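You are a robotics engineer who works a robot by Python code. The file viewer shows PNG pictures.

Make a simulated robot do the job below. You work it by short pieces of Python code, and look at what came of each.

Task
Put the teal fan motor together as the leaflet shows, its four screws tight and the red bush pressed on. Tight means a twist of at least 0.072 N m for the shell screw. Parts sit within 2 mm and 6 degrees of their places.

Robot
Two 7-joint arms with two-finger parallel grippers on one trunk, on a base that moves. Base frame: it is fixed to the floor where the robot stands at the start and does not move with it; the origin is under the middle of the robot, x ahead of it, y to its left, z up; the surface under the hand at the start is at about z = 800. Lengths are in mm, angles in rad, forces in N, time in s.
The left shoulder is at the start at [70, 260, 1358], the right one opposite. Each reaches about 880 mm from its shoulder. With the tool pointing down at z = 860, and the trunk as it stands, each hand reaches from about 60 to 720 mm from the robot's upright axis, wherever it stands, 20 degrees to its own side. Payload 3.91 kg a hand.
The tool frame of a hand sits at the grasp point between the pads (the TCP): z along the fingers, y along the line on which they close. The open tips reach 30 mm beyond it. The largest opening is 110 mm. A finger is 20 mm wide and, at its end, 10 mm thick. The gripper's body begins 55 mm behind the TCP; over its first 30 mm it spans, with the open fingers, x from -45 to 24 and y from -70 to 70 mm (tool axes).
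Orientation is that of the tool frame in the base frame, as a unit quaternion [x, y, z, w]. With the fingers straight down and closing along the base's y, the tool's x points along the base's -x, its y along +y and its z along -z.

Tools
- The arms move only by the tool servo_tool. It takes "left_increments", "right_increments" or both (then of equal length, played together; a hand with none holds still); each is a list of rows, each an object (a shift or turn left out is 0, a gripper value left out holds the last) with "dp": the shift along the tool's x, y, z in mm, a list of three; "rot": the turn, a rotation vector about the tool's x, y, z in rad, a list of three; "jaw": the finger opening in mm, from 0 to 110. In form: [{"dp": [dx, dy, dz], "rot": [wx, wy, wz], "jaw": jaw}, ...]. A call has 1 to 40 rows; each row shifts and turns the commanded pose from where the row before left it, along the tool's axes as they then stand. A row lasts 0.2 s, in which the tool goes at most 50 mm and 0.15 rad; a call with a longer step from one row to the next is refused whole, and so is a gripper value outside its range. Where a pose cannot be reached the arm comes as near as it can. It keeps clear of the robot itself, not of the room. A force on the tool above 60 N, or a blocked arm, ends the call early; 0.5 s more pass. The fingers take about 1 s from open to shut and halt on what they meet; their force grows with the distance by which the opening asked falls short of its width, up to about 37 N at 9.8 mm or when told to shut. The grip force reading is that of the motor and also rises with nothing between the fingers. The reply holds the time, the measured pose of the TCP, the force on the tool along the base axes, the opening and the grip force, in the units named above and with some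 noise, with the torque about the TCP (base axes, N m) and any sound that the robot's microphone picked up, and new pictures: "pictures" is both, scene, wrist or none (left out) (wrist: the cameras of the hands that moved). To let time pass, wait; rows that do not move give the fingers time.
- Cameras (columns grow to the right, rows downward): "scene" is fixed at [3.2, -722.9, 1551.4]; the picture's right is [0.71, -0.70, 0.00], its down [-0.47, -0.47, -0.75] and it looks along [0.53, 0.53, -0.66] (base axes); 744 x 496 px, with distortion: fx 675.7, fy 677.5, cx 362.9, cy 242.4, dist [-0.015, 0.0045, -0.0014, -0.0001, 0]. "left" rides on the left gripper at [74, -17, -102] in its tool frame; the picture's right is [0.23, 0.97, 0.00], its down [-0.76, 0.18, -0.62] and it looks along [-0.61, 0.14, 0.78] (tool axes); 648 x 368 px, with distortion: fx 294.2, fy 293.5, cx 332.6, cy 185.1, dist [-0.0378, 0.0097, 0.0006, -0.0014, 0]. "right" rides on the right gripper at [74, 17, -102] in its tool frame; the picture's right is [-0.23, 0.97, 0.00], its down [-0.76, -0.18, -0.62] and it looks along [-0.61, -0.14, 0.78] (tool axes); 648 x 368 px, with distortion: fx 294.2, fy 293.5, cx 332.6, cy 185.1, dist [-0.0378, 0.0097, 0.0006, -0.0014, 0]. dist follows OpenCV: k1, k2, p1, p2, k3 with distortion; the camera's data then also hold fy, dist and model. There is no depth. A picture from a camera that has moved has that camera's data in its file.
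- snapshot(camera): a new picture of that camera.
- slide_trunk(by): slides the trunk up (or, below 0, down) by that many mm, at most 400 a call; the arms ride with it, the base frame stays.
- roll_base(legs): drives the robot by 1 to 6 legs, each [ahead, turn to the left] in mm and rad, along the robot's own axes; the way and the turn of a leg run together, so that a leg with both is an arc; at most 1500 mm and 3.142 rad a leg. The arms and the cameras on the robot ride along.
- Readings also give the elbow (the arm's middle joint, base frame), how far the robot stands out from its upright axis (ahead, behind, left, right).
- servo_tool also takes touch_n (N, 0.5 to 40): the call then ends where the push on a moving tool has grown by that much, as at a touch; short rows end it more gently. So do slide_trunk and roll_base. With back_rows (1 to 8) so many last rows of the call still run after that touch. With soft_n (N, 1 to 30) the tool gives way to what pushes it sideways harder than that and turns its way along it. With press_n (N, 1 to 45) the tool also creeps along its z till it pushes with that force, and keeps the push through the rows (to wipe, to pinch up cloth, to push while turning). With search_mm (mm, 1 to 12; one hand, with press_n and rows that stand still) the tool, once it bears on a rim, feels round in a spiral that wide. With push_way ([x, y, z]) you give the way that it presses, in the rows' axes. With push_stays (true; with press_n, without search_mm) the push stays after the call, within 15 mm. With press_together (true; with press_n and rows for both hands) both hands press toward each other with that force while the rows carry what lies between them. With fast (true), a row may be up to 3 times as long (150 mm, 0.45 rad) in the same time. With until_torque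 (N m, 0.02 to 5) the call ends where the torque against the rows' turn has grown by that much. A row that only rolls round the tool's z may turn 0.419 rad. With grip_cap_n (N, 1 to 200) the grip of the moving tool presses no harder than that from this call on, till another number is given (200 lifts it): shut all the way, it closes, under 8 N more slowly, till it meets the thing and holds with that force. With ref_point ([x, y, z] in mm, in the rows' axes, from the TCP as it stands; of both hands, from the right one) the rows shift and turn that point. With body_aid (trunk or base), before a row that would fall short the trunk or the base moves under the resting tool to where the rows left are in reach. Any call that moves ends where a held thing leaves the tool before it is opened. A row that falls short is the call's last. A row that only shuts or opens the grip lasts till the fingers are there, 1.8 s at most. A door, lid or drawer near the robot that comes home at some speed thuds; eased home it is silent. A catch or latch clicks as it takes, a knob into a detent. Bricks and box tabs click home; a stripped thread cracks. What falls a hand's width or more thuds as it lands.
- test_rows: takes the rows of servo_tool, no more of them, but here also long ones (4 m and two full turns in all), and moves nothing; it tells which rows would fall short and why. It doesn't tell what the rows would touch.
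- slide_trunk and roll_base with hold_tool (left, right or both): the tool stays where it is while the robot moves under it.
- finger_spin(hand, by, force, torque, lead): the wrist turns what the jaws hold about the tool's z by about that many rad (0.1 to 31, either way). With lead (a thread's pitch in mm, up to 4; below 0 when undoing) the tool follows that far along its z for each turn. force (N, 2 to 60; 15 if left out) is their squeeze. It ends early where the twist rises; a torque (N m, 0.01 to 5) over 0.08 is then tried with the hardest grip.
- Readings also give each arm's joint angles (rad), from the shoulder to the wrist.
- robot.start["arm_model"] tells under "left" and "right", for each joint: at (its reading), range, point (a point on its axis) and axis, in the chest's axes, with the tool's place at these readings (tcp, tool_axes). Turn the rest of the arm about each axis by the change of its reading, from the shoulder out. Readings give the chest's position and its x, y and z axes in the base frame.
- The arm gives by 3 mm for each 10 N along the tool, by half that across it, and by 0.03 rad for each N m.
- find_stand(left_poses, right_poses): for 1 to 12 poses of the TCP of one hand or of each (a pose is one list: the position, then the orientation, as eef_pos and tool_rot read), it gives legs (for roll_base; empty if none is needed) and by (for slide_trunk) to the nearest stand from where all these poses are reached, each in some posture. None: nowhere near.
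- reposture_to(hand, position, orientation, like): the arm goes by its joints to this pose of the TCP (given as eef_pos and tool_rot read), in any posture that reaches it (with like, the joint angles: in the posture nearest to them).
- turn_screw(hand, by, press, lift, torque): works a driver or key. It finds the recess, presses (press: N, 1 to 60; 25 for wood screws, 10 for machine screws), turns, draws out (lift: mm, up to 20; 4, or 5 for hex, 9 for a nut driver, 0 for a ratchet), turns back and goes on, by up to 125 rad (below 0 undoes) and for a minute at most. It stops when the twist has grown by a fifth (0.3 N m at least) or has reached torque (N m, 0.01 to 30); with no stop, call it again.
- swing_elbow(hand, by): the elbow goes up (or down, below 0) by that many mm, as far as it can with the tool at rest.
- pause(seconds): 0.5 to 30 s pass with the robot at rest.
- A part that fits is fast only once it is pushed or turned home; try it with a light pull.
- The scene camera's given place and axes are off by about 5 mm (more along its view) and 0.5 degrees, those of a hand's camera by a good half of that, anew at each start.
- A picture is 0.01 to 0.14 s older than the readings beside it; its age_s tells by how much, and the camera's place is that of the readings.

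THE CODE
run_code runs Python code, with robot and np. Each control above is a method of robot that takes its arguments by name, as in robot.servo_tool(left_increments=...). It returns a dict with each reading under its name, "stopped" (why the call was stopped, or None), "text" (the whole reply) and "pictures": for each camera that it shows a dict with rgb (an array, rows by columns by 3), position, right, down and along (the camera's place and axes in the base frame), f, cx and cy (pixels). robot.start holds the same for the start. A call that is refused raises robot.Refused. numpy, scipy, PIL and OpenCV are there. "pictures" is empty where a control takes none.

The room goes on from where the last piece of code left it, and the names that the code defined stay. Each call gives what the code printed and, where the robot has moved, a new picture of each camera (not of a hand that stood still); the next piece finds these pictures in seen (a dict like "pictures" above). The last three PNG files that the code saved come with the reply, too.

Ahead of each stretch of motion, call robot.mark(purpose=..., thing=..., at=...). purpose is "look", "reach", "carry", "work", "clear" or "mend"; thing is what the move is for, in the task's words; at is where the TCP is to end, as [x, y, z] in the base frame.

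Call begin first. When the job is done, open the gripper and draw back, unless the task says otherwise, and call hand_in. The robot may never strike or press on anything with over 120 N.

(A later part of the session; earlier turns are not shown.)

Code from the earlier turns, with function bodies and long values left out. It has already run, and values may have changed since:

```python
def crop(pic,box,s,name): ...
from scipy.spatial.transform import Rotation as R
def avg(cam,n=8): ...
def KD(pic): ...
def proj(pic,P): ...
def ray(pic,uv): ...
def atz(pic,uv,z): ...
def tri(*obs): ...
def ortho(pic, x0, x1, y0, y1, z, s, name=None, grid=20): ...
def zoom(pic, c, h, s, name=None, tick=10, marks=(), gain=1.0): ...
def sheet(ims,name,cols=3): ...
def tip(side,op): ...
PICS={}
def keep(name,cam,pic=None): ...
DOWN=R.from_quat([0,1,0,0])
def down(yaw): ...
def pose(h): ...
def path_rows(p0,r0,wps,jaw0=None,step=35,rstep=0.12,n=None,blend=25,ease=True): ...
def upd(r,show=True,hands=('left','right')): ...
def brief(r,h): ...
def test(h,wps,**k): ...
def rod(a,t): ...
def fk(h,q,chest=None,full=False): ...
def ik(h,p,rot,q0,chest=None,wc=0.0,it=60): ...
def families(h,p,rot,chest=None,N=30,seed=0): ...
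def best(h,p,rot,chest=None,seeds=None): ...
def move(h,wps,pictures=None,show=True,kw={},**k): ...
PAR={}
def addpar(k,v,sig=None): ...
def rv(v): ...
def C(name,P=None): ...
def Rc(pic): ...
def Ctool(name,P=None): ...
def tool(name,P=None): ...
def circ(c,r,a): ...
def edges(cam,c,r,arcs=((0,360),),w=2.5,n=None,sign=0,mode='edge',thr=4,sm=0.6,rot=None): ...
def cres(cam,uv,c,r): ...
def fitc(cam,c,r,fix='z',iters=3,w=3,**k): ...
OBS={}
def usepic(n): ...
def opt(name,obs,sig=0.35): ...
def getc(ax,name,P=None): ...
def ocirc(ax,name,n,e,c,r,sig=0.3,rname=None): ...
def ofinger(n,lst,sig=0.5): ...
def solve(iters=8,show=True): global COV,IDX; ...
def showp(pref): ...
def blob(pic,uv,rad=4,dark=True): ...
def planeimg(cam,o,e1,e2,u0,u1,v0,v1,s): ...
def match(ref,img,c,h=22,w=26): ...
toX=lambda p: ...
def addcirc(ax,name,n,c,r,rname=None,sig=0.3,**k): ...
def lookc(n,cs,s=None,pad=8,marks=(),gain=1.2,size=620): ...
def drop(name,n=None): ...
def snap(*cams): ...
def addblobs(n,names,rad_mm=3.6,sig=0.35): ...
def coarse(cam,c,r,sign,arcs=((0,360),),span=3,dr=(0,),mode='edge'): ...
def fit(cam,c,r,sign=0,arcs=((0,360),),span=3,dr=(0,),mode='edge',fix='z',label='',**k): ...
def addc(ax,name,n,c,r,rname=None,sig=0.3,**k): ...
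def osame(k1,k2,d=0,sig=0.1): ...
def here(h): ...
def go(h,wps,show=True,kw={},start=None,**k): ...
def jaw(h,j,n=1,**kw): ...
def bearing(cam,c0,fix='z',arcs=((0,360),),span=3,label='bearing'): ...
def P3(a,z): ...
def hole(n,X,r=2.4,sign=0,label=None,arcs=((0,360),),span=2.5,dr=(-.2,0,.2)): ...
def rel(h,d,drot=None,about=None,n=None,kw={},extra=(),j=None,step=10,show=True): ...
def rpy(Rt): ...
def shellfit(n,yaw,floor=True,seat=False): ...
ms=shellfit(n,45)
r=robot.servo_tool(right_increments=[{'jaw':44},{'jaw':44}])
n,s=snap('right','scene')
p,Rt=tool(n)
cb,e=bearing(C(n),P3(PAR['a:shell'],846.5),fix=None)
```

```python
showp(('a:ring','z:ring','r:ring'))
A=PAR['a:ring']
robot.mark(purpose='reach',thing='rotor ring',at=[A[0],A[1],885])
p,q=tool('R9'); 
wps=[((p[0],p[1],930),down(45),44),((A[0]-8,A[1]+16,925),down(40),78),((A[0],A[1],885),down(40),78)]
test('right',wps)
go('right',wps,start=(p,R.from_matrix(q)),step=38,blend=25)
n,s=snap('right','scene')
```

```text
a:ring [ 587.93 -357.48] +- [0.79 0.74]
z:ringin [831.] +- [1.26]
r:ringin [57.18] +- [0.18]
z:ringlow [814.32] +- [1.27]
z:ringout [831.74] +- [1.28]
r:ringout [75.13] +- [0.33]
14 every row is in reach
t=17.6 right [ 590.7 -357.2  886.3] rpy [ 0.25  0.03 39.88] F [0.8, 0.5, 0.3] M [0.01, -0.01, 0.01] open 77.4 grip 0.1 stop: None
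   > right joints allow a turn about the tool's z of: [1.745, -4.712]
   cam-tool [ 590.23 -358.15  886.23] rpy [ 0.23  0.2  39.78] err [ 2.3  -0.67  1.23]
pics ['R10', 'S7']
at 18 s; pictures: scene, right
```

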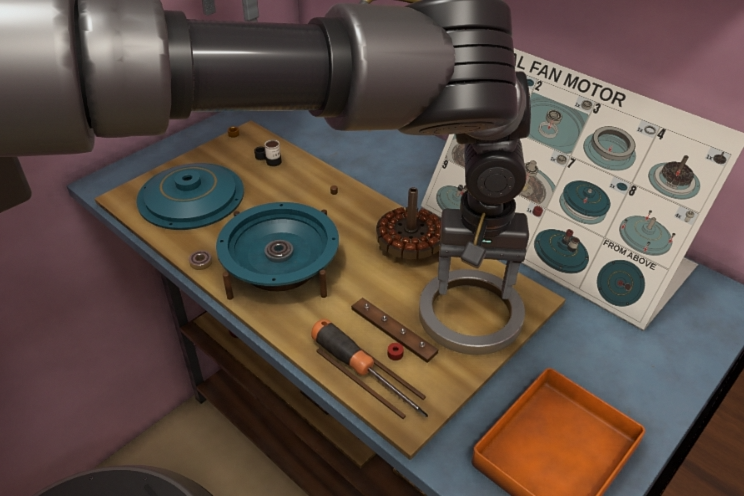

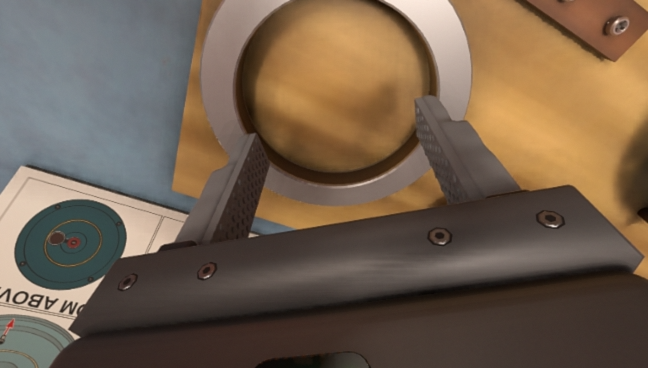

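```python
A=PAR['a:ring']; ms=[]
ms.append(addc('ring','ringout',n,P3(A,831.3),75,sign=(0.5,0,-1.),arcs=((-90,-15),(15,65),(110,160)),span=3,dr=(-.5,0,.5)))
ms.append(addc('ring','ringlow',n,P3(A,813),57,rname='ringin',sign=-1,arcs=((-10,80),),span=3,dr=(-.5,0,.5)))
c1,r1,e=fit(C(n),P3(A,831.3),57.2,sign=(0,0,1.),arcs=((-80,-20),(10,70),(115,190)),span=3,dr=(-.5,0,.5,1),label='in'); ms.append(e)
c1,r1,e=fit(C(s),P3(A,831.3),75,arcs=((130,160),(-70,-30),(-20,100)),span=2,label='scene ring')
opt('cornerR',{n:(173,190)},1.0)
solve(); showp(('a:ring','z:ring','r:ring','p:'+n)); p,Rt=tool(n); print(p,rpy(Rt))
sheet([zoom(PICS[n],(335,105),(165,108),5,marks=ms,gain=1.2,tick=20)],'a.png',1)
sheet([zoom(PICS[n],(72,245),70,6),zoom(PICS[n],(605,30),40,10.5)],'b.png',2)
```

```text
ringout R10 [ 588.32 -359.39  831.3 ] r 75.09 rms 0.19 n 50
ringlow R10 [ 589.11 -358.97  813.  ] r 57.19 rms 0.12 n 30
in [ 587.04 -358.92  831.3 ] r 56.95 rms 0.29 n 50
scene ring [ 587.64 -357.72  831.3 ] r 75.78 rms 0.18 n 52
cost 136.9 it 2
large: []
a:ring [ 588.48 -357.99] +- [0.67 0.6 ]
z:ringin [830.27] +- [1.12]
r:ringin [57.32] +- [0.15]
z:ringlow [813.64] +- [1.12]
z:ringout [830.73] +- [1.13]
r:ringout [75.45] +- [0.27]
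p:R10 [-0.31  0.88  0.25  0.03 -0.01  0.01] +- [0.54 0.6  0.5  0.08 0.08 0.08]
[ 589.98 -357.03  886.5 ] [ 0.25  0.16 39.8 ]
at 18 s; pictures: a.png, b.png
```

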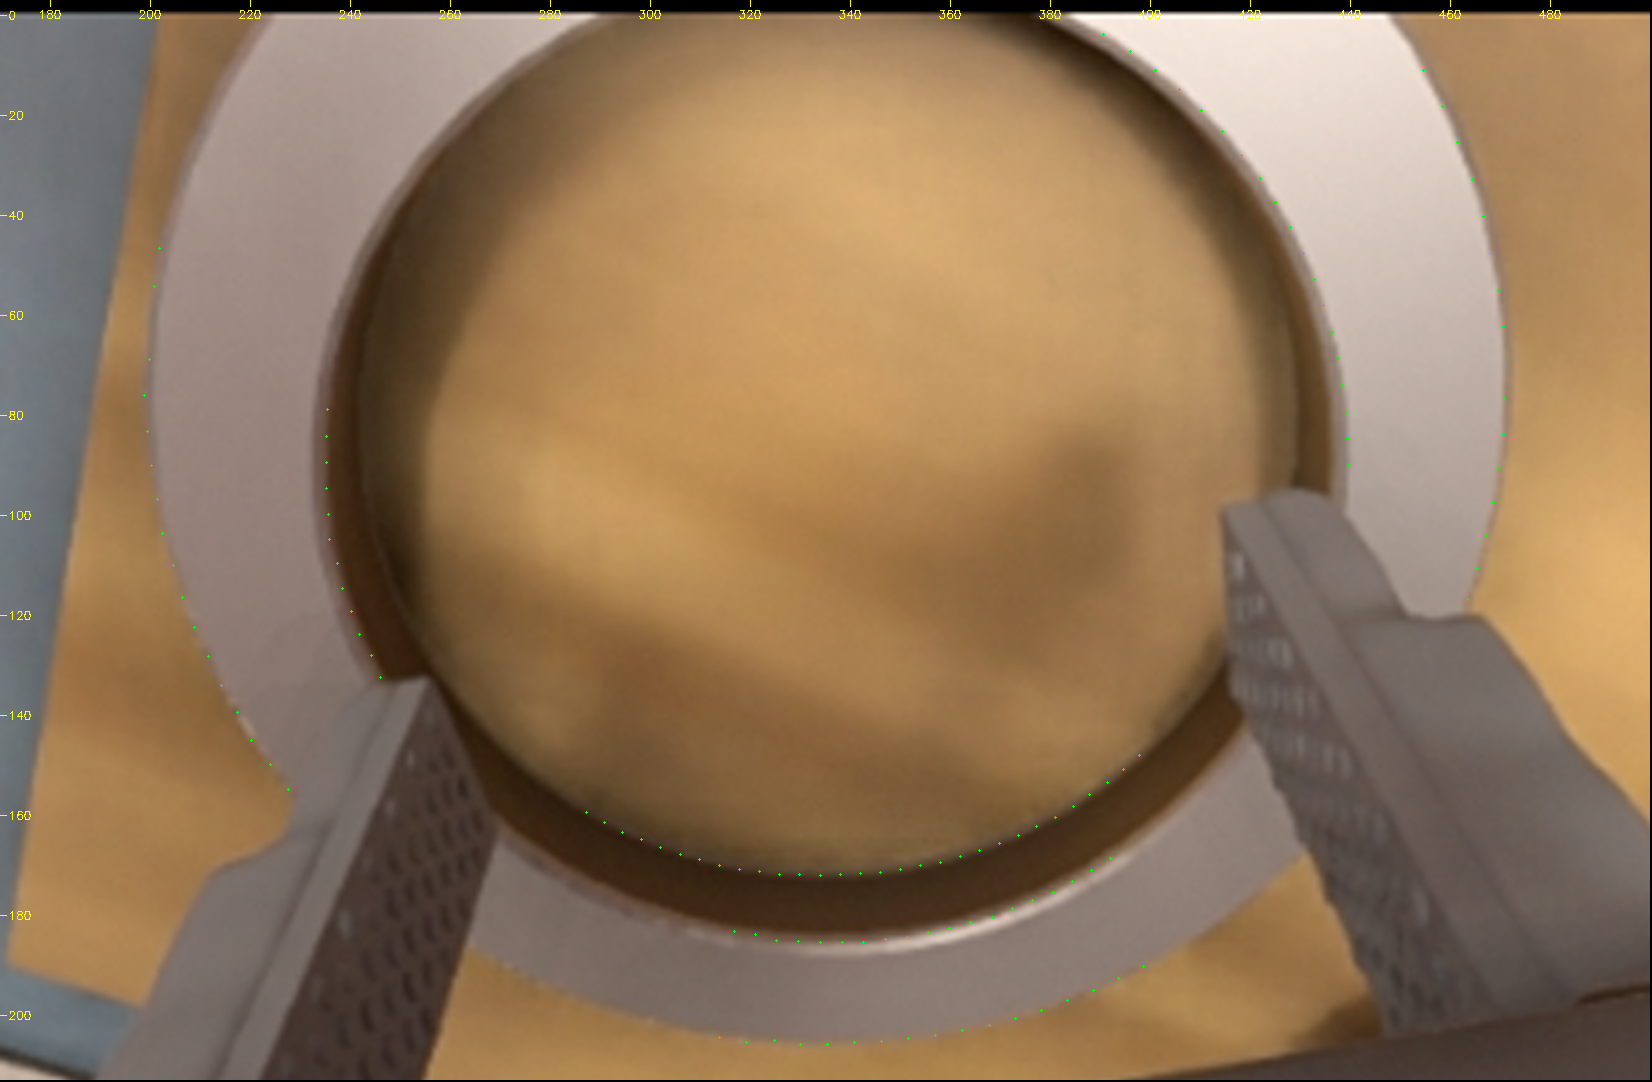

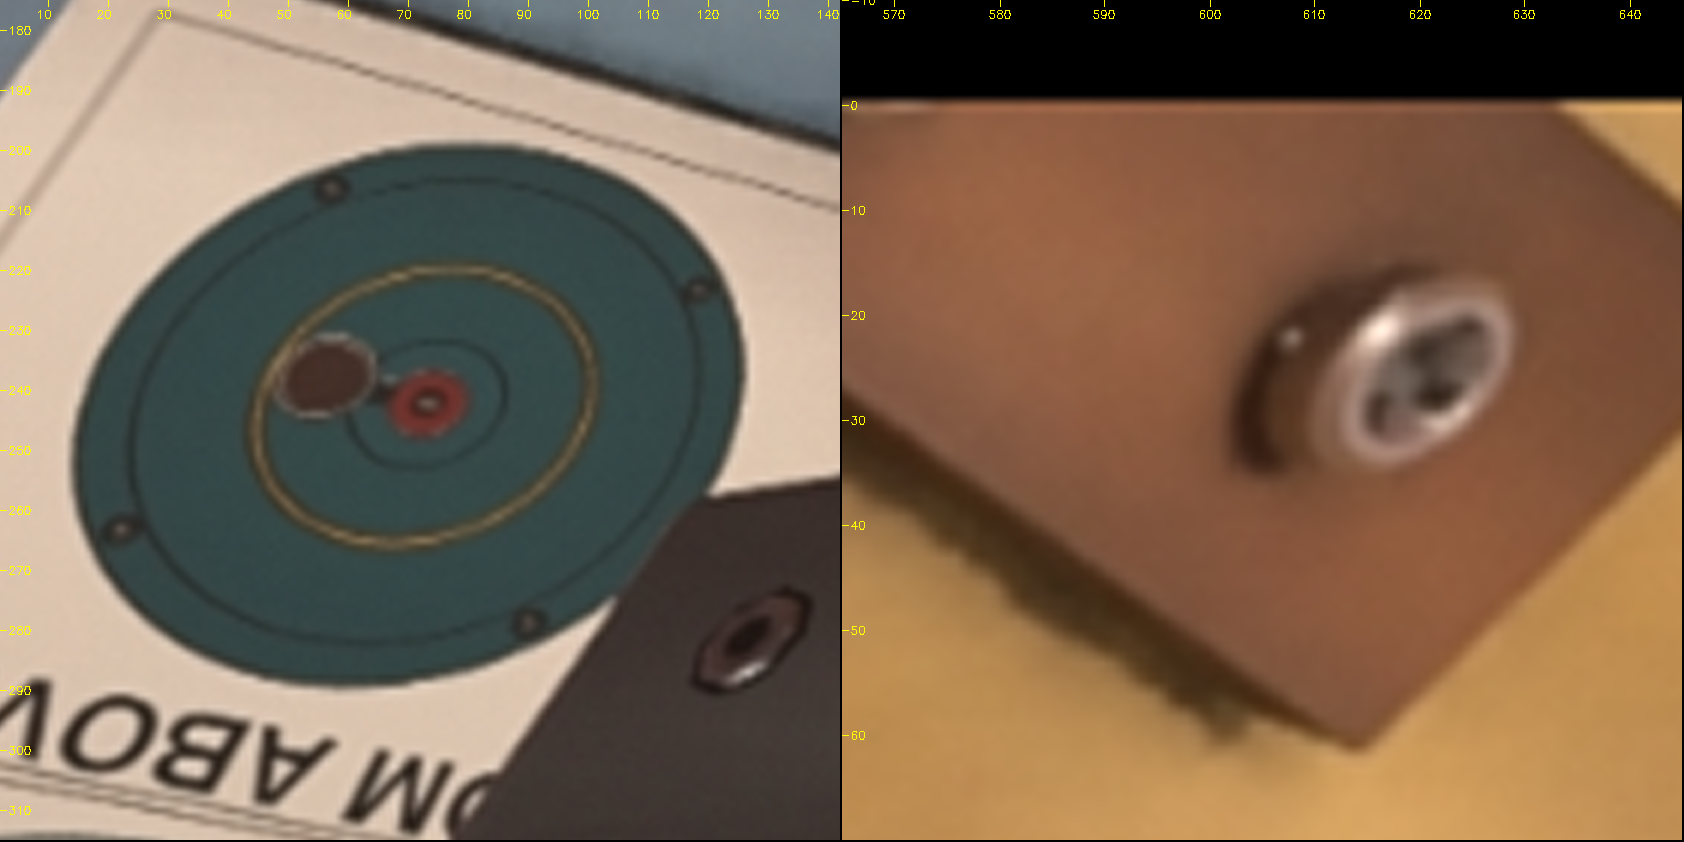

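```python
robot.mark(purpose='reach',thing='rotor ring',at=[588.5,-358,845.5])
d=np.array([588.5,-358,845.5])-p
rel('right',d,drot=(-0.2,-0.1,0),step=16,extra=[{'jaw':92},{'jaw':110},{'jaw':110},{'jaw':110}])
n,s=snap('right','scene'); print(tool(n)[0])
```

```text
t=24.4 right [ 586.8 -358.8  842.8] rpy [-0.36  0.01 39.77] F [-0.3, -1.0, 1.3] M [-0.09, -0.02, -0.03] open 95.6 grip 0.0 stop: None
   > right joints allow a turn about the tool's z of: [6.283, -4.712]
   moved [ -3.9  -1.6 -43.5]
pics ['R11', 'S8']
[ 586.17 -358.48  842.12]
at 25 s; pictures: scene, right
```

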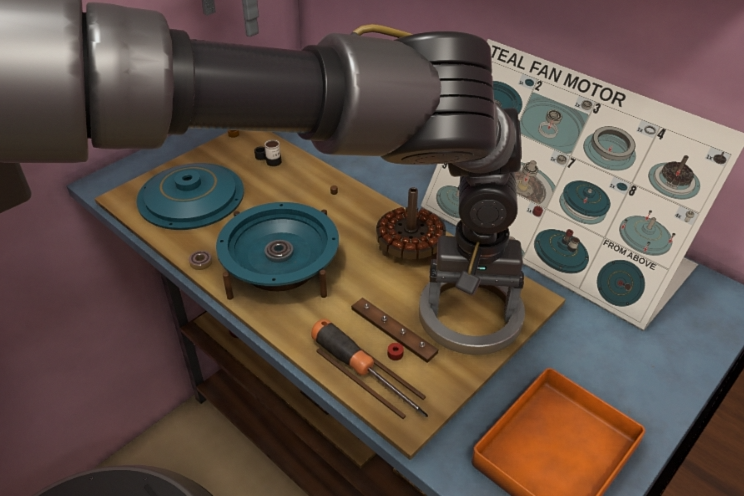

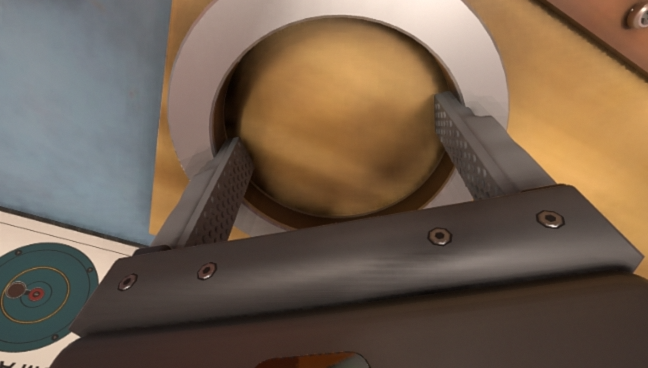

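```python
robot.mark(purpose='carry',thing='rotor ring to the lower shell',at=[458.4,-77.9,905])
rel('right',(0,0,16),n=3,extra=[{},{}])
n,s=snap('right','scene'); print(tool(n)[0])
sheet([zoom(PICS['R11'],(335,110),(180,115),4,gain=1.2,tick=20),zoom(PICS[n],(335,110),(180,115),4,gain=1.2,tick=20)],'a.png',1)
```

```text
t=26.1 right [ 585.7 -358.9  856. ] rpy [-0.22  0.08 39.88] F [-0.5, -0.3, -7.6] M [-0.02, -0.02, -0.01] open 95.6 grip 0.1 stop: None
   > right joints allow a turn about the tool's z of: [1.92, -4.712]
   moved [-1.1 -0.1 13.2]
pics ['R12', 'S9']
[ 586.51 -359.77  856.32]
at 26 s; pictures: scene, right, a.png
```

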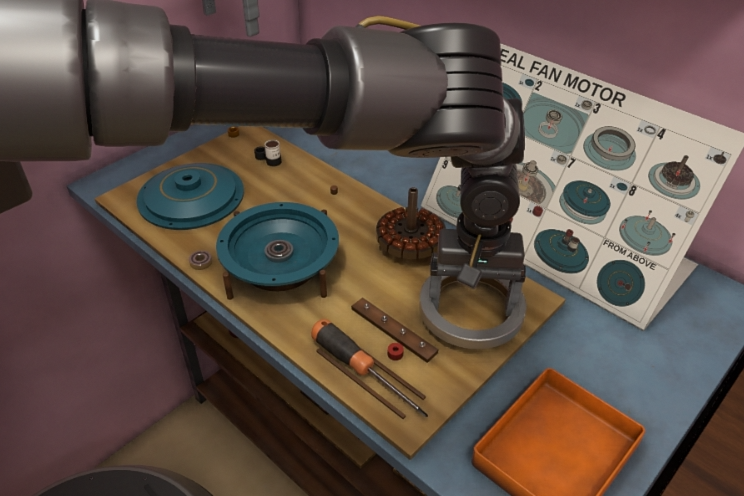

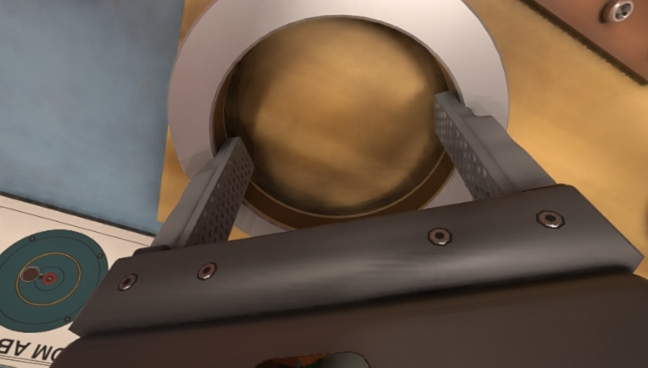

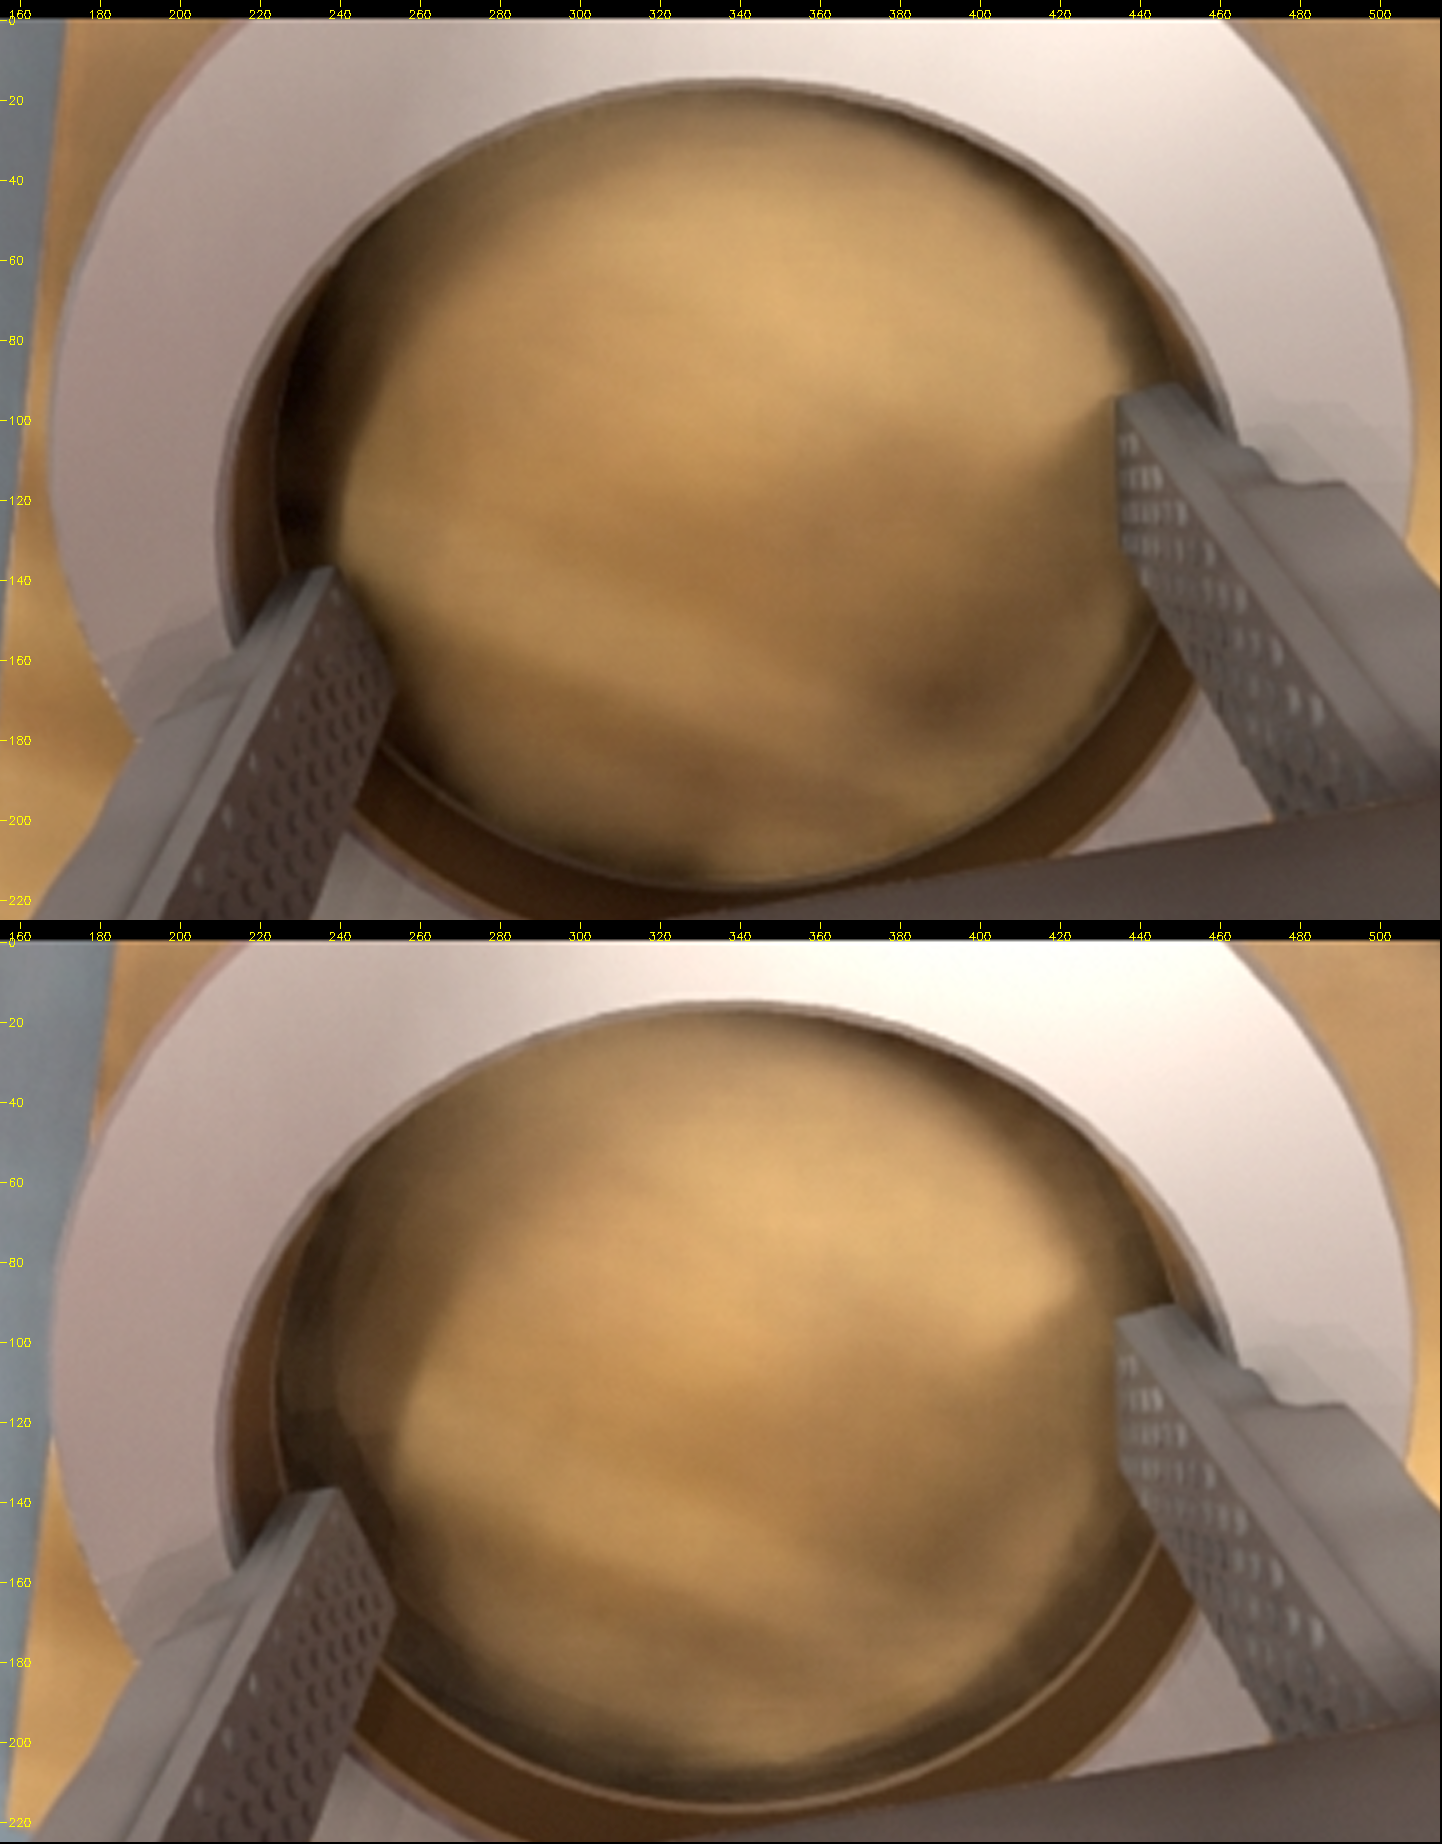

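```python
p,q=pose('right'); A=PAR['a:shell']
wps=[((584,-357,918),down(40)),((505,-230,922),down(42)),((A[0],A[1],918),down(45)),((A[0],A[1],900),down(45))]
go('right',wps,start=(p,q),step=26,blend=25)
n,s=snap('right','scene')
```

```text
t=32.2 right [459.4 -78.2 900.8] rpy [ 0.15  0.06 45.03] F [-1.1, -0.4, -6.9] M [0.02, -0.02, 0.01] open 95.6 grip 0.0 stop: None
   > right joints allow a turn about the tool's z of: [0.873, -5.411]
   cam-tool [459.26 -78.73 901.96] rpy [ 0.02  0.13 44.94] err [ 0.69 -0.98  1.96]
pics ['R13', 'S10']
at 33 s; pictures: scene, right
```

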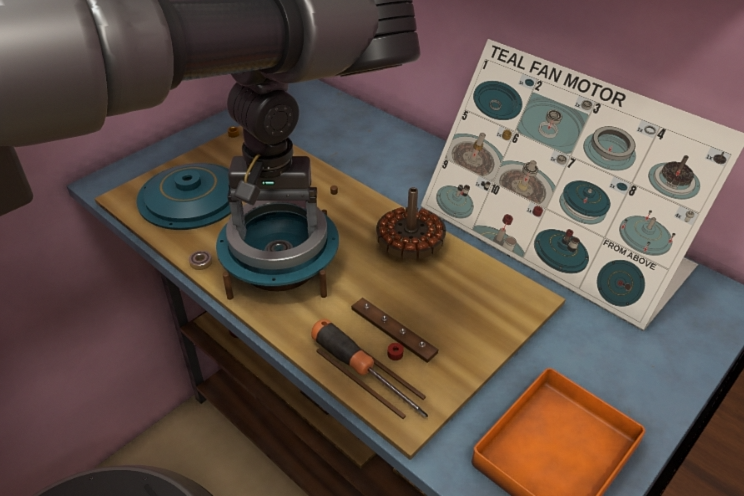

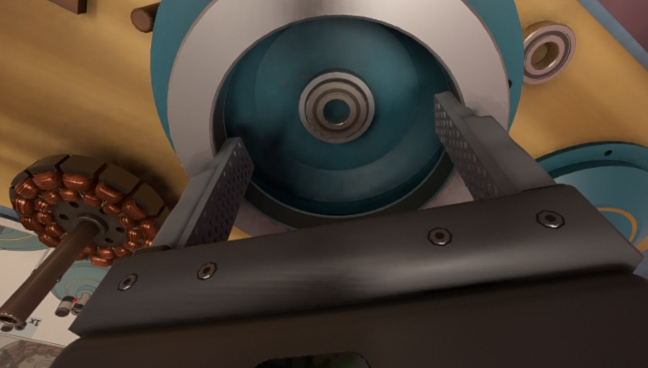

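```python
def seatedb(n,span=3):
    cb,e=bearing(C(n),P3(PAR['a:shell'],845.4),fix=None,span=span)
    ea=edges(C(n),cb,11.46,w=1.3,sign=-1); ocirc('shell','b1top',n,ea,cb,11.46,rname='sealin'); OBS['b1in',n]=OBS.pop(('b1top',n))
    eb=edges(C(n),cb,13.76,w=1.3,sign=1); ocirc('shell','b1top',n,eb,cb,13.76,rname='sealout'); return e
seatedb('R9'); ms=[seatedb(n)]; solve()
A=PAR['a:shell']
ms.append(addc('shell','rimout',n,P3(A,PAR['z:rimout'][0]),93.7,sign=(1,0,-0.5),arcs=((140,180),(278,335)),span=2,dr=(-.5,0,.5)))
ms.append(addc('shell','seatout',n,P3(A,PAR['z:seatout'][0]),22.1,sign=(-1,0,0),arcs=((-60,150),),span=1))
solve(); p,Rt=tool(n); print(p,rpy(Rt),PAR['a:shell'])
c0=p+Rt@[0,0,12]
tag='rg'+n
m2=[addc(tag,tag+'out',n,c0,75.3,rname='ringout',sign=(-1,0,0),arcs=((125,175),(280,335)),span=2,dr=(-.5,0,.5)),
    addc(tag,tag+'in',n,c0,56.5,rname='ringin2',sign=(1,0,0),arcs=((165,300),),span=2,dr=(-.5,0,.5))]
m3=[addc(tag,tag+'out',s,c0,75.3,rname='ringout',sign=(-1,0,0),arcs=((-45,-25),(115,135)),span=1.5,fix='zr'),
    addc(tag,tag+'in',s,c0,56.5,rname='ringin2',sign=(1,0,0),arcs=((170,280),),span=1.5,fix='zr')]
osame('z:'+tag+'out','z:'+tag+'in',0,0.3)
solve(); showp(('a:shell','a:'+tag,'z:'+tag,'r:ring')); print('offset',PAR['a:'+tag]-PAR['a:shell'],'tool',tool(n)[0])
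sheet([zoom(PICS[n],(335,110),(200,115),4,gain=1.4,tick=20,marks=ms+m2),zoom(PICS[s],(278,240),(75,50),9,gain=1.4,marks=m3)],'a.png',1)
```

```text
bearing [458.51 -77.9  845.22] rms 0.13 196
bearing [459.52 -79.6  845.9 ] rms 0.15 175
cost 156.2 it 2
large: []
rimout R13 [458.95 -77.48 862.26] r 93.94 rms 0.16 n 19
seatout R13 [458.7  -77.78 843.37] r 22.02 rms 0.07 n 70
cost 166.6 it 2
large: []
[458.53 -77.31 901.4 ] [ 0.02  0.11 44.98] [458.7  -77.89]
rgR13out R13 [459.37 -76.21 889.4 ] r 75.17 rms 0.20 n 22
rgR13in R13 [458.77 -76.24 889.4 ] r 56.73 rms 0.38 n 36
rgR13out S10 [459.79 -79.25 889.4 ] r 75.30 rms 0.20 n 8
rgR13in S10 [460.13 -77.63 889.4 ] r 56.50 rms 0.12 n 37
cost 280.0 it 5
large: [(('h3', 'S1'), 1.7), (('rgR13out', 'S10'), 2.0)]
r:ringin [57.47] +- [0.15]
r:ringout [75.85] +- [0.19]
a:shell [458.54 -78.16] +- [0.52 0.47]
a:rgR13 [459.94 -76.05] +- [0.54 0.49]
z:rgR13out [888.32] +- [0.96]
z:rgR13in [888.04] +- [0.96]
r:ringin2 [57.52] +- [0.16]
offset [1.4  2.11] tool [458.82 -77.49 901.29]
at 33 s; pictures: a.png
```

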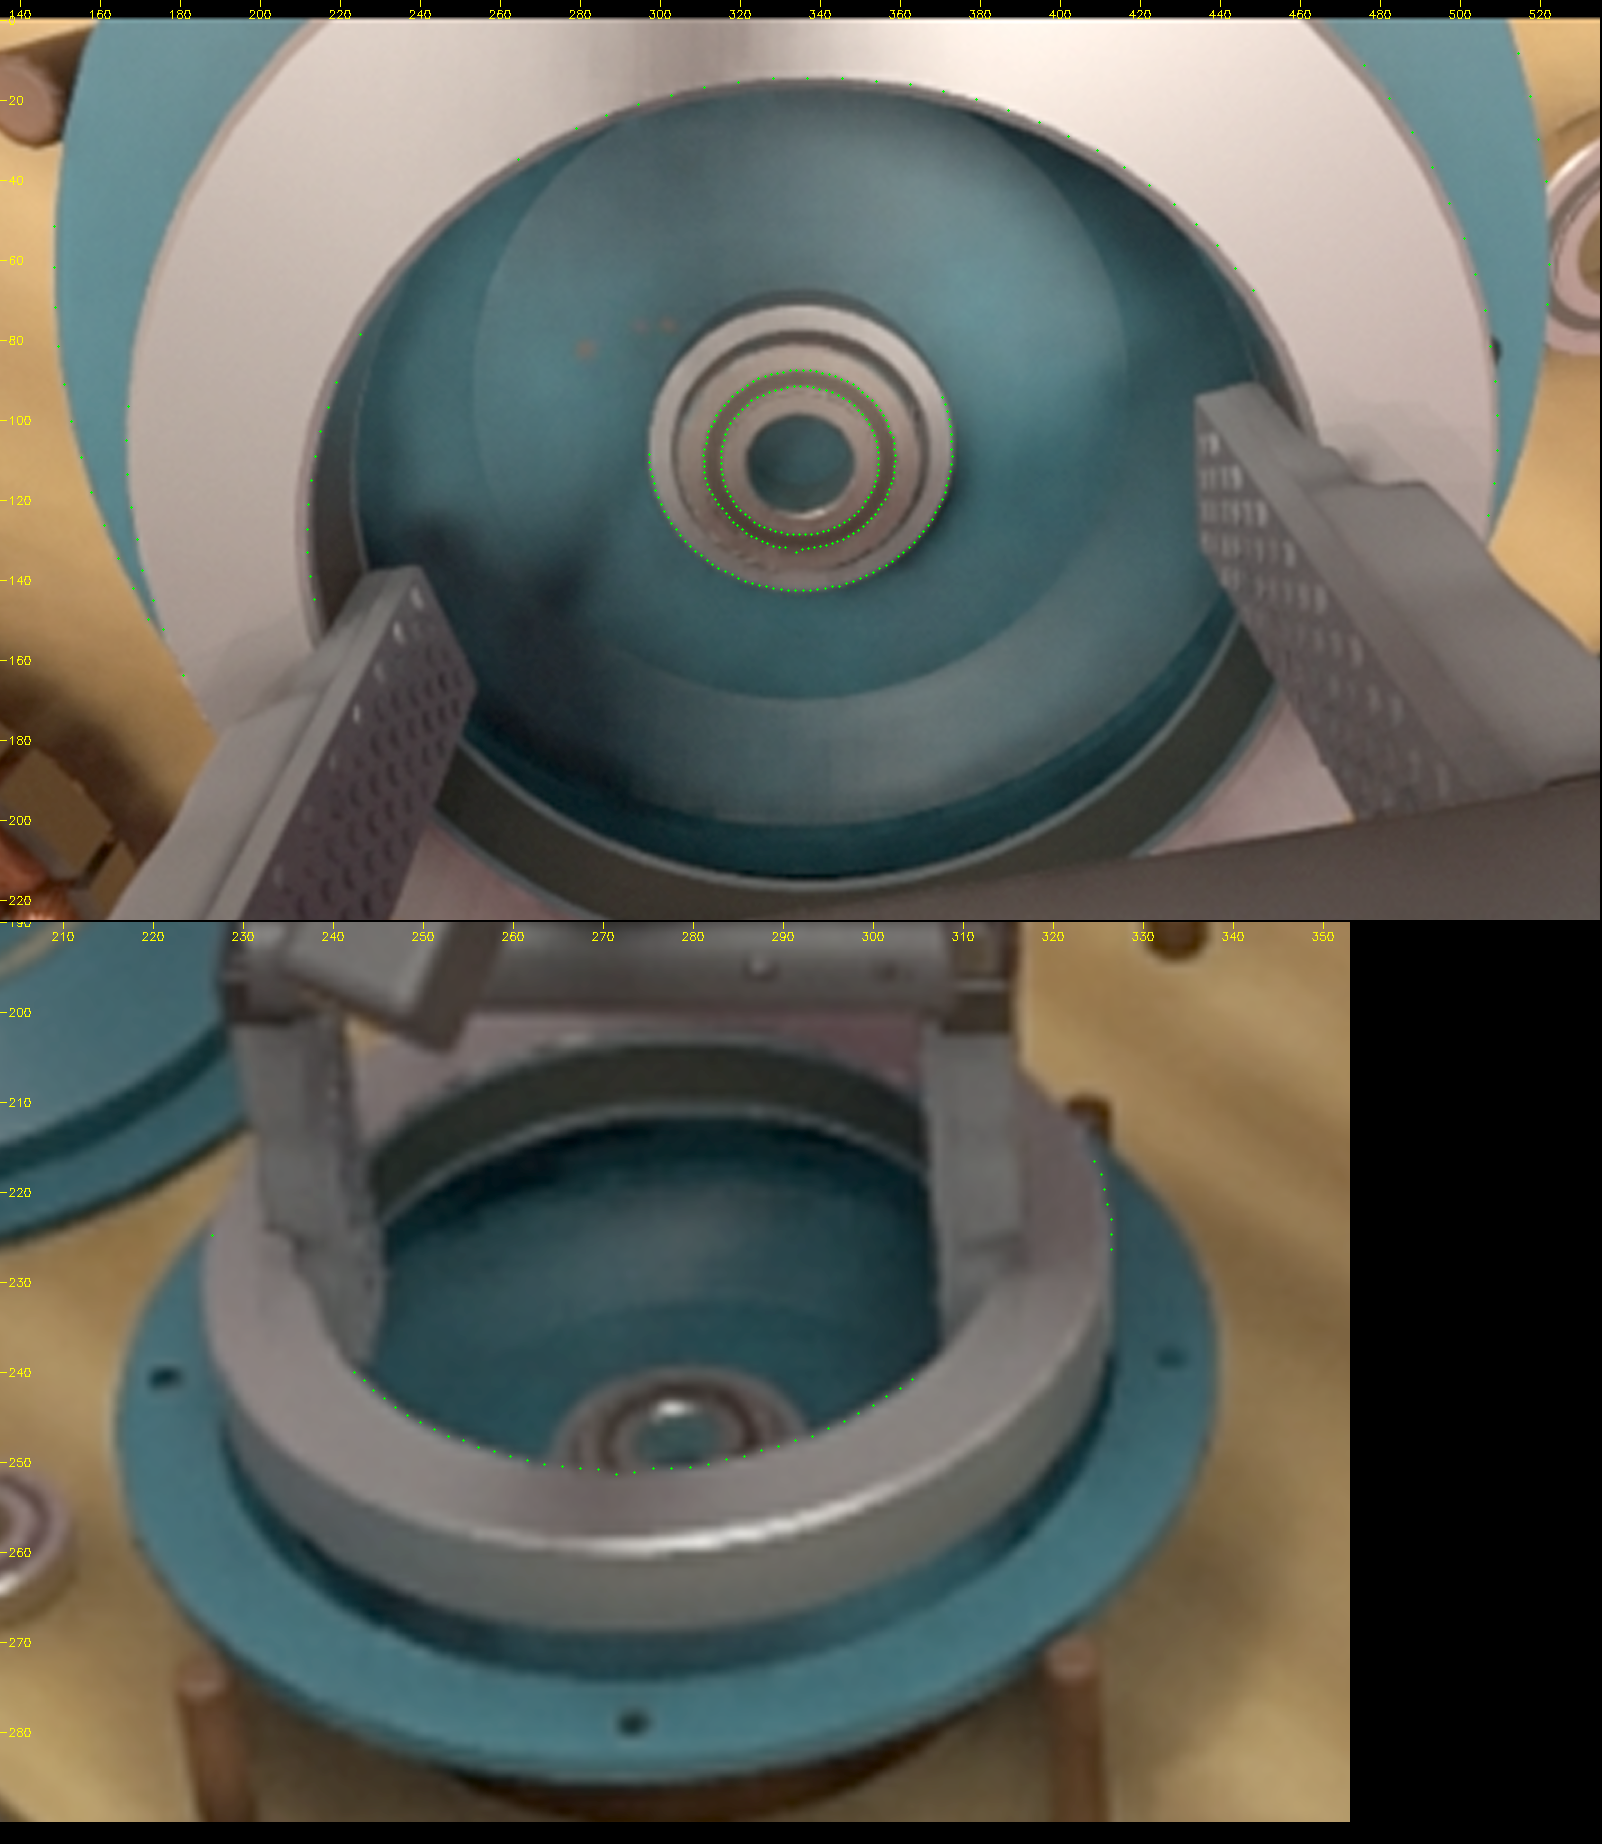

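```python
drop(tag+'out'); drop(tag+'in'); solve(); p,Rt=tool(n); A=PAR['a:shell']; print(p,A)
cam=C(n)
for z in(888.5,890):
    c0=P3(p,z)
    fit(cam,c0,57.6,sign=1,arcs=((170,290),),span=2,dr=(-.5,0,.5),label='in top')
    fit(cam,c0,74.4,sign=-1,arcs=((150,180),(278,320)),span=2,dr=(-.5,0,.5),label='out top')
    fit(cam,P3(p,z-18.5),56.6,sign=(1,0,0),arcs=((5,85),),span=2,dr=(-.5,0,.5),label='in low',mode='ridge')
    a=np.linspace(0,2*np.pi,720); uv=proj(C(s),circ(P3(A,z-1),75.3,a)); print('scene extent if centred',uv[:,0].min(),uv[:,0].max())
img=PICS[s]['rgb'].astype(float)
for row,cs in((230,range(221,230)),(226,range(322,331))): print([(c,int(img[row-1:row+2,c,0].mean())) for c in cs])
```

```text
cost 166.6 it 2
large: []
[458.53 -77.31 901.4 ] [458.7  -77.89]
in top [460.7  -75.46 888.5 ] r 58.62 rms 0.11 n 40
out top [460.38 -76.05 888.5 ] r 75.40 rms 0.25 n 18
in low [460.19 -75.51 870.  ] r 58.00 rms 0.11 n 27
scene extent if centred 225.18929233107596 325.3026421940825
in top [459.89 -75.99 890.  ] r 57.87 rms 0.11 n 40
out top [459.66 -76.49 890.  ] r 74.48 rms 0.30 n 19
in low [459.45 -76.02 871.5 ] r 57.42 rms 0.11 n 27
scene extent if centred 225.05221057614258 325.2646210756999
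[(221, 72), (222, 51), (223, 43), (224, 44), (225, 58), (226, 88), (227, 101), (228, 102), (229, 102)]
[(322, 71), (323, 72), (324, 72), (325, 76), (326, 68), (327, 33), (328, 26), (329, 26), (330, 26)]
at 33 s; pictures: none, as the robot has not moved
```

```python
n,s=snap('right','scene')
def ringoff(n,s,dz=11.2):
    seatedb(n); solve(show=False); p,Rt=tool(n); A=PAR['a:shell']; print('tool',p,rpy(Rt),'shell',A)
    cam=C(n); z=p[2]-dz; c0=P3(p,z)
    c1,_,_=fit(cam,c0,57.6,sign=1,arcs=((170,290),),span=2,dr=(-.5,0,.5),label='in top')
    c2,_,_=fit(cam,P3(p,z-18.5),57.2,sign=(1,0,0),arcs=((5,85),),span=2,dr=(-.5,0,.5),label='in low',mode='ridge')
    print('offset',(c1+c2)[:2]/2-A)
    c3,_,e=fit(C(s),c0,56.8,sign=(1,0,0),arcs=((165,285),),span=1.5,label='scene in',fix='zr')
    c4,_,e=fit(C(s),P3(A,862.3),93.7,arcs=((-90,-25),(110,150)),span=1.5,label='scene rim')
    img=PICS[s]['rgb'].astype(float)
    for row,cs in((230,range(221,230)),(226,range(322,331))): print([(c,int(img[row-1:row+2,c,0].mean())) for c in cs])
ringoff(n,s)
```

```text
pics ['R14', 'S11']
bearing [459.35 -78.49 845.28] rms 0.15 176
tool [458.95 -77.86 901.12] [ 0.14  0.1  45.04] shell [458.78 -77.92]
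in top [460.16 -76.62 889.92] r 57.71 rms 0.12 n 40
in low [459.75 -76.38 871.42] r 57.16 rms 0.10 n 27
offset [1.18 1.42]
scene in [460.17 -78.11 889.92] r 56.80 rms 0.13 n 40
scene rim [459.26 -78.55 862.3 ] r 93.85 rms 0.18 n 34
[(221, 72), (222, 51), (223, 44), (224, 42), (225, 51), (226, 85), (227, 101), (228, 102), (229, 102)]
[(322, 70), (323, 71), (324, 72), (325, 75), (326, 72), (327, 35), (328, 27), (329, 27), (330, 26)]
at 35 s; pictures: none, as the robot has not moved
```

```python
def rows_rel(h,ds):
    q=pose(h)[1]; return [{'dp':[float(x) for x in q.inv().apply(np.array(d,float))]} for d in ds]
def seq(h,ds,extra=(),**kw):
    p=pose(h)[0]; r=robot.servo_tool(**{h+'_increments':rows_rel(h,ds)+list(extra)},**kw); brief(r,h); print('   moved',pose(h)[0]-p); return r
robot.mark(purpose='carry',thing='rotor ring into the lower shell',at=[457.9,-78.9,881])
seq('right',[(-1.1,-1.0,-3)]+[(0,0,-2.5)]*9,touch_n=5)
n,s=snap('right','scene'); ringoff(n,s)
```

```text
t=36.5 right [458.4 -79.5 890.2] rpy [-0.04 -0.11 45.03] F [0.4, -0.3, -6.2] M [0.0, 0.03, -0.01] open 95.6 grip 0.0 stop: stopped in row 6 (right hand): the force on the tool changed by as much as was asked; the commanded pose now lies on the row's line, as far along as the tool got
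   > right joints allow a turn about the tool's z of: [0.873, -5.411]
   > stopped in row 6 (right hand): the force on the tool changed by as much as was asked; the commanded pose now lies on the row's line, as far along as the tool got
   moved [ -1.   -1.3 -10.6]
pics ['R15', 'S12']
bearing [459.81 -78.41 844.57] rms 0.14 183
tool [457.63 -79.04 889.97] [-0.14 -0.15 44.96] shell [458.89 -77.94]
in top [458.87 -77.83 878.77] r 57.67 rms 0.11 n 40
in low [458.97 -77.54 860.27] r 57.14 rms 0.12 n 27
offset [0.04 0.26]
scene in [458.9  -79.42 878.77] r 56.80 rms 0.15 n 35
scene rim [459.43 -78.62 862.3 ] r 93.77 rms 0.13 n 32
[(221, 72), (222, 53), (223, 46), (224, 43), (225, 43), (226, 44), (227, 57), (228, 82), (229, 97)]
[(322, 68), (323, 68), (324, 67), (325, 67), (326, 51), (327, 31), (328, 27), (329, 26), (330, 27)]
at 37 s; pictures: scene, right
```

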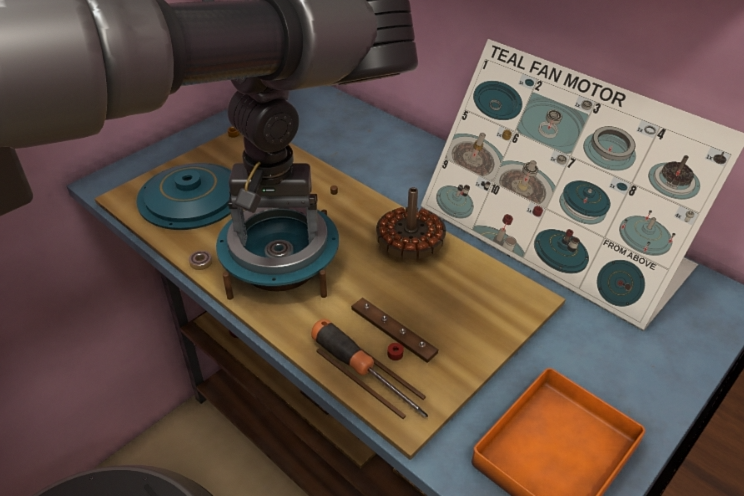

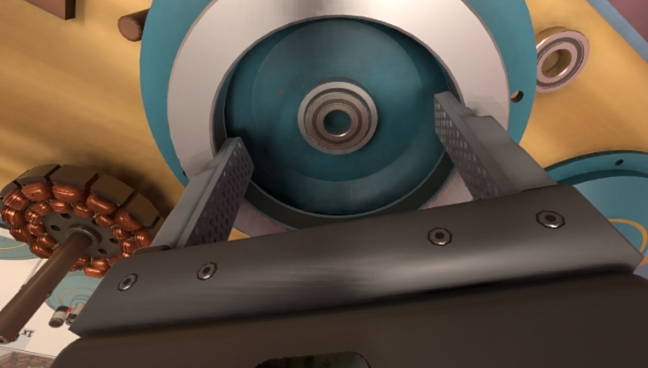

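```python
seq('right',[(0,0,-2)]*7,touch_n=12)
n,s=snap('right','scene')
for k in list(OBS):
    if k[0] in('b1top','b1in','rimout','rimin','floor','seatout') and k[1][0]=='R' and int(k[1][1:])>=8: del OBS[k]
solve(); showp(('a:shell','c:','m:r','z:rim','z:fl'))
cam=C(n); p,Rt=tool(n); print(p,rpy(Rt))
cb,e=bearing(cam,P3(PAR['a:shell'],845.4),fix=None)
c1,_,_=fit(cam,P3(p,p[2]-11.2),57.7,sign=1,arcs=((170,290),),span=2,label='in top',fix='r')
```

```text
t=40.4 right [458.2 -78.3 883.4] rpy [-0.26 -0.02 45.03] F [-1.7, -1.4, 10.9] M [-0.19, -0.07, -0.02] open 95.6 grip 0.0 stop: None
   > right joints allow a turn about the tool's z of: [0.873, -5.411]
   moved [-0.2  1.2 -6.8]
pics ['R16', 'S13']
cost 133.1 it 2
large: []
c:scene [ 2.72  2.22  0.63  0.03  0.04 -0.04] +- [2.05 2.32 2.04 0.12 0.11 0.08]
c:left [-0.38 -1.4   1.32 -0.01 -0.12  0.13] +- [1.54 1.54 1.52 0.21 0.19 0.14]
c:right [-2.12  2.08  1.03  0.16  0.12 -0.01] +- [0.47 0.59 0.91 0.1  0.08 0.08]
m:right [-3.06 -2.1  -0.76  0.12  0.12  0.18] +- [0.48 0.28 0.83 0.11 0.09 0.08]
a:shell [458.48 -77.84] +- [0.56 0.5 ]
z:rimout [861.98] +- [0.98]
z:rimin [861.98] +- [0.99]
z:floor [835.04] +- [1.01]
[458.11 -77.93 883.43] [-0.3  -0.01 44.95]
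bearing [459.5  -77.09 845.45] rms 0.13 187
in top [459.28 -76.83 872.46] r 57.70 rms 0.11 n 40
at 41 s; pictures: scene, right
```

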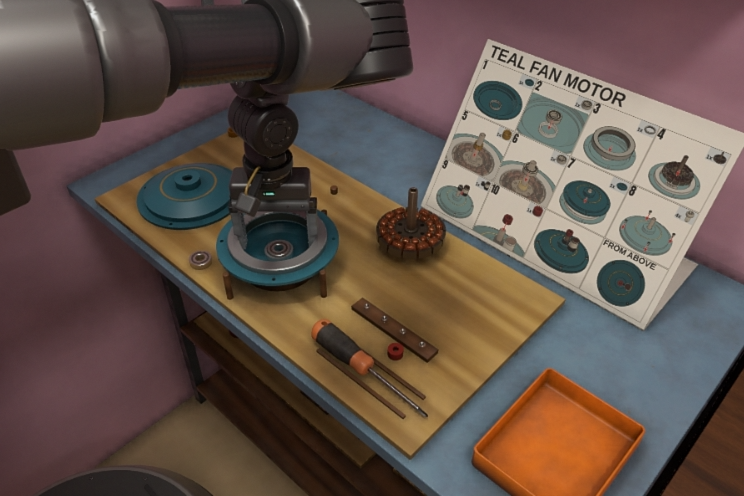

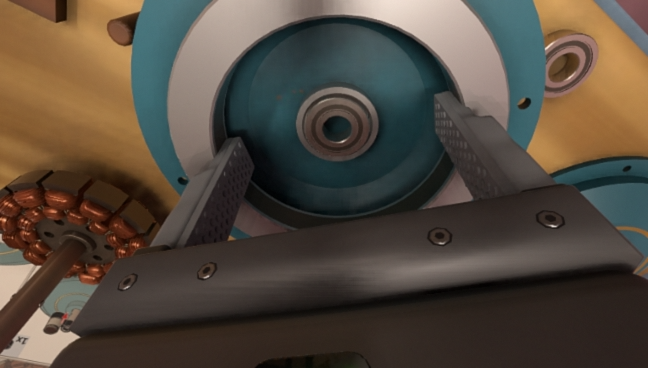

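```python
robot.mark(purpose='clear',thing='rotor ring',at=[458,-78,925])
r=robot.servo_tool(right_increments=[{'dp':[0,0,-4],'jaw':84},{'jaw':80}]); brief(r,'right')
X=PAR['x:shafttop']; print(X)
robot.mark(purpose='reach',thing='stator, by its shaft',at=[X[0],X[1],968])
p,q=pose('right'); p=p-[0,0,2]
wps=[((p[0],p[1],935),down(45),78),((590,-162,975),down(45),45),((X[0],X[1],968),down(45),45)]
go('right',wps,start=(p,q),step=36,blend=25)
n,s=snap('right','scene')
```

```text
t=41.7 right [457.9 -78.8 883.4] rpy [ 0.47 -0.07 45.03] F [-0.3, 0.3, 0.3] M [0.01, -0.02, -0.01] open 79.7 grip 0.0 stop: None
   > right joints allow a turn about the tool's z of: [0.873, -5.411]
[ 638.64 -192.11  923.29]
t=44.0 right [ 640.1 -192.8  973.2] rpy [-0.21  0.09 45.03] F [0.2, -0.3, -1.1] M [-0.05, 0.01, 0.0] open 44.9 grip 0.0 stop: None
   > right joints allow a turn about the tool's z of: [1.571, -4.887]
   cam-tool [ 638.96 -192.55  971.16] rpy [-0.12  0.01 44.9 ] err [ 0.31 -0.44  3.16]
pics ['R17', 'S14']
at 44 s; pictures: scene, right
```

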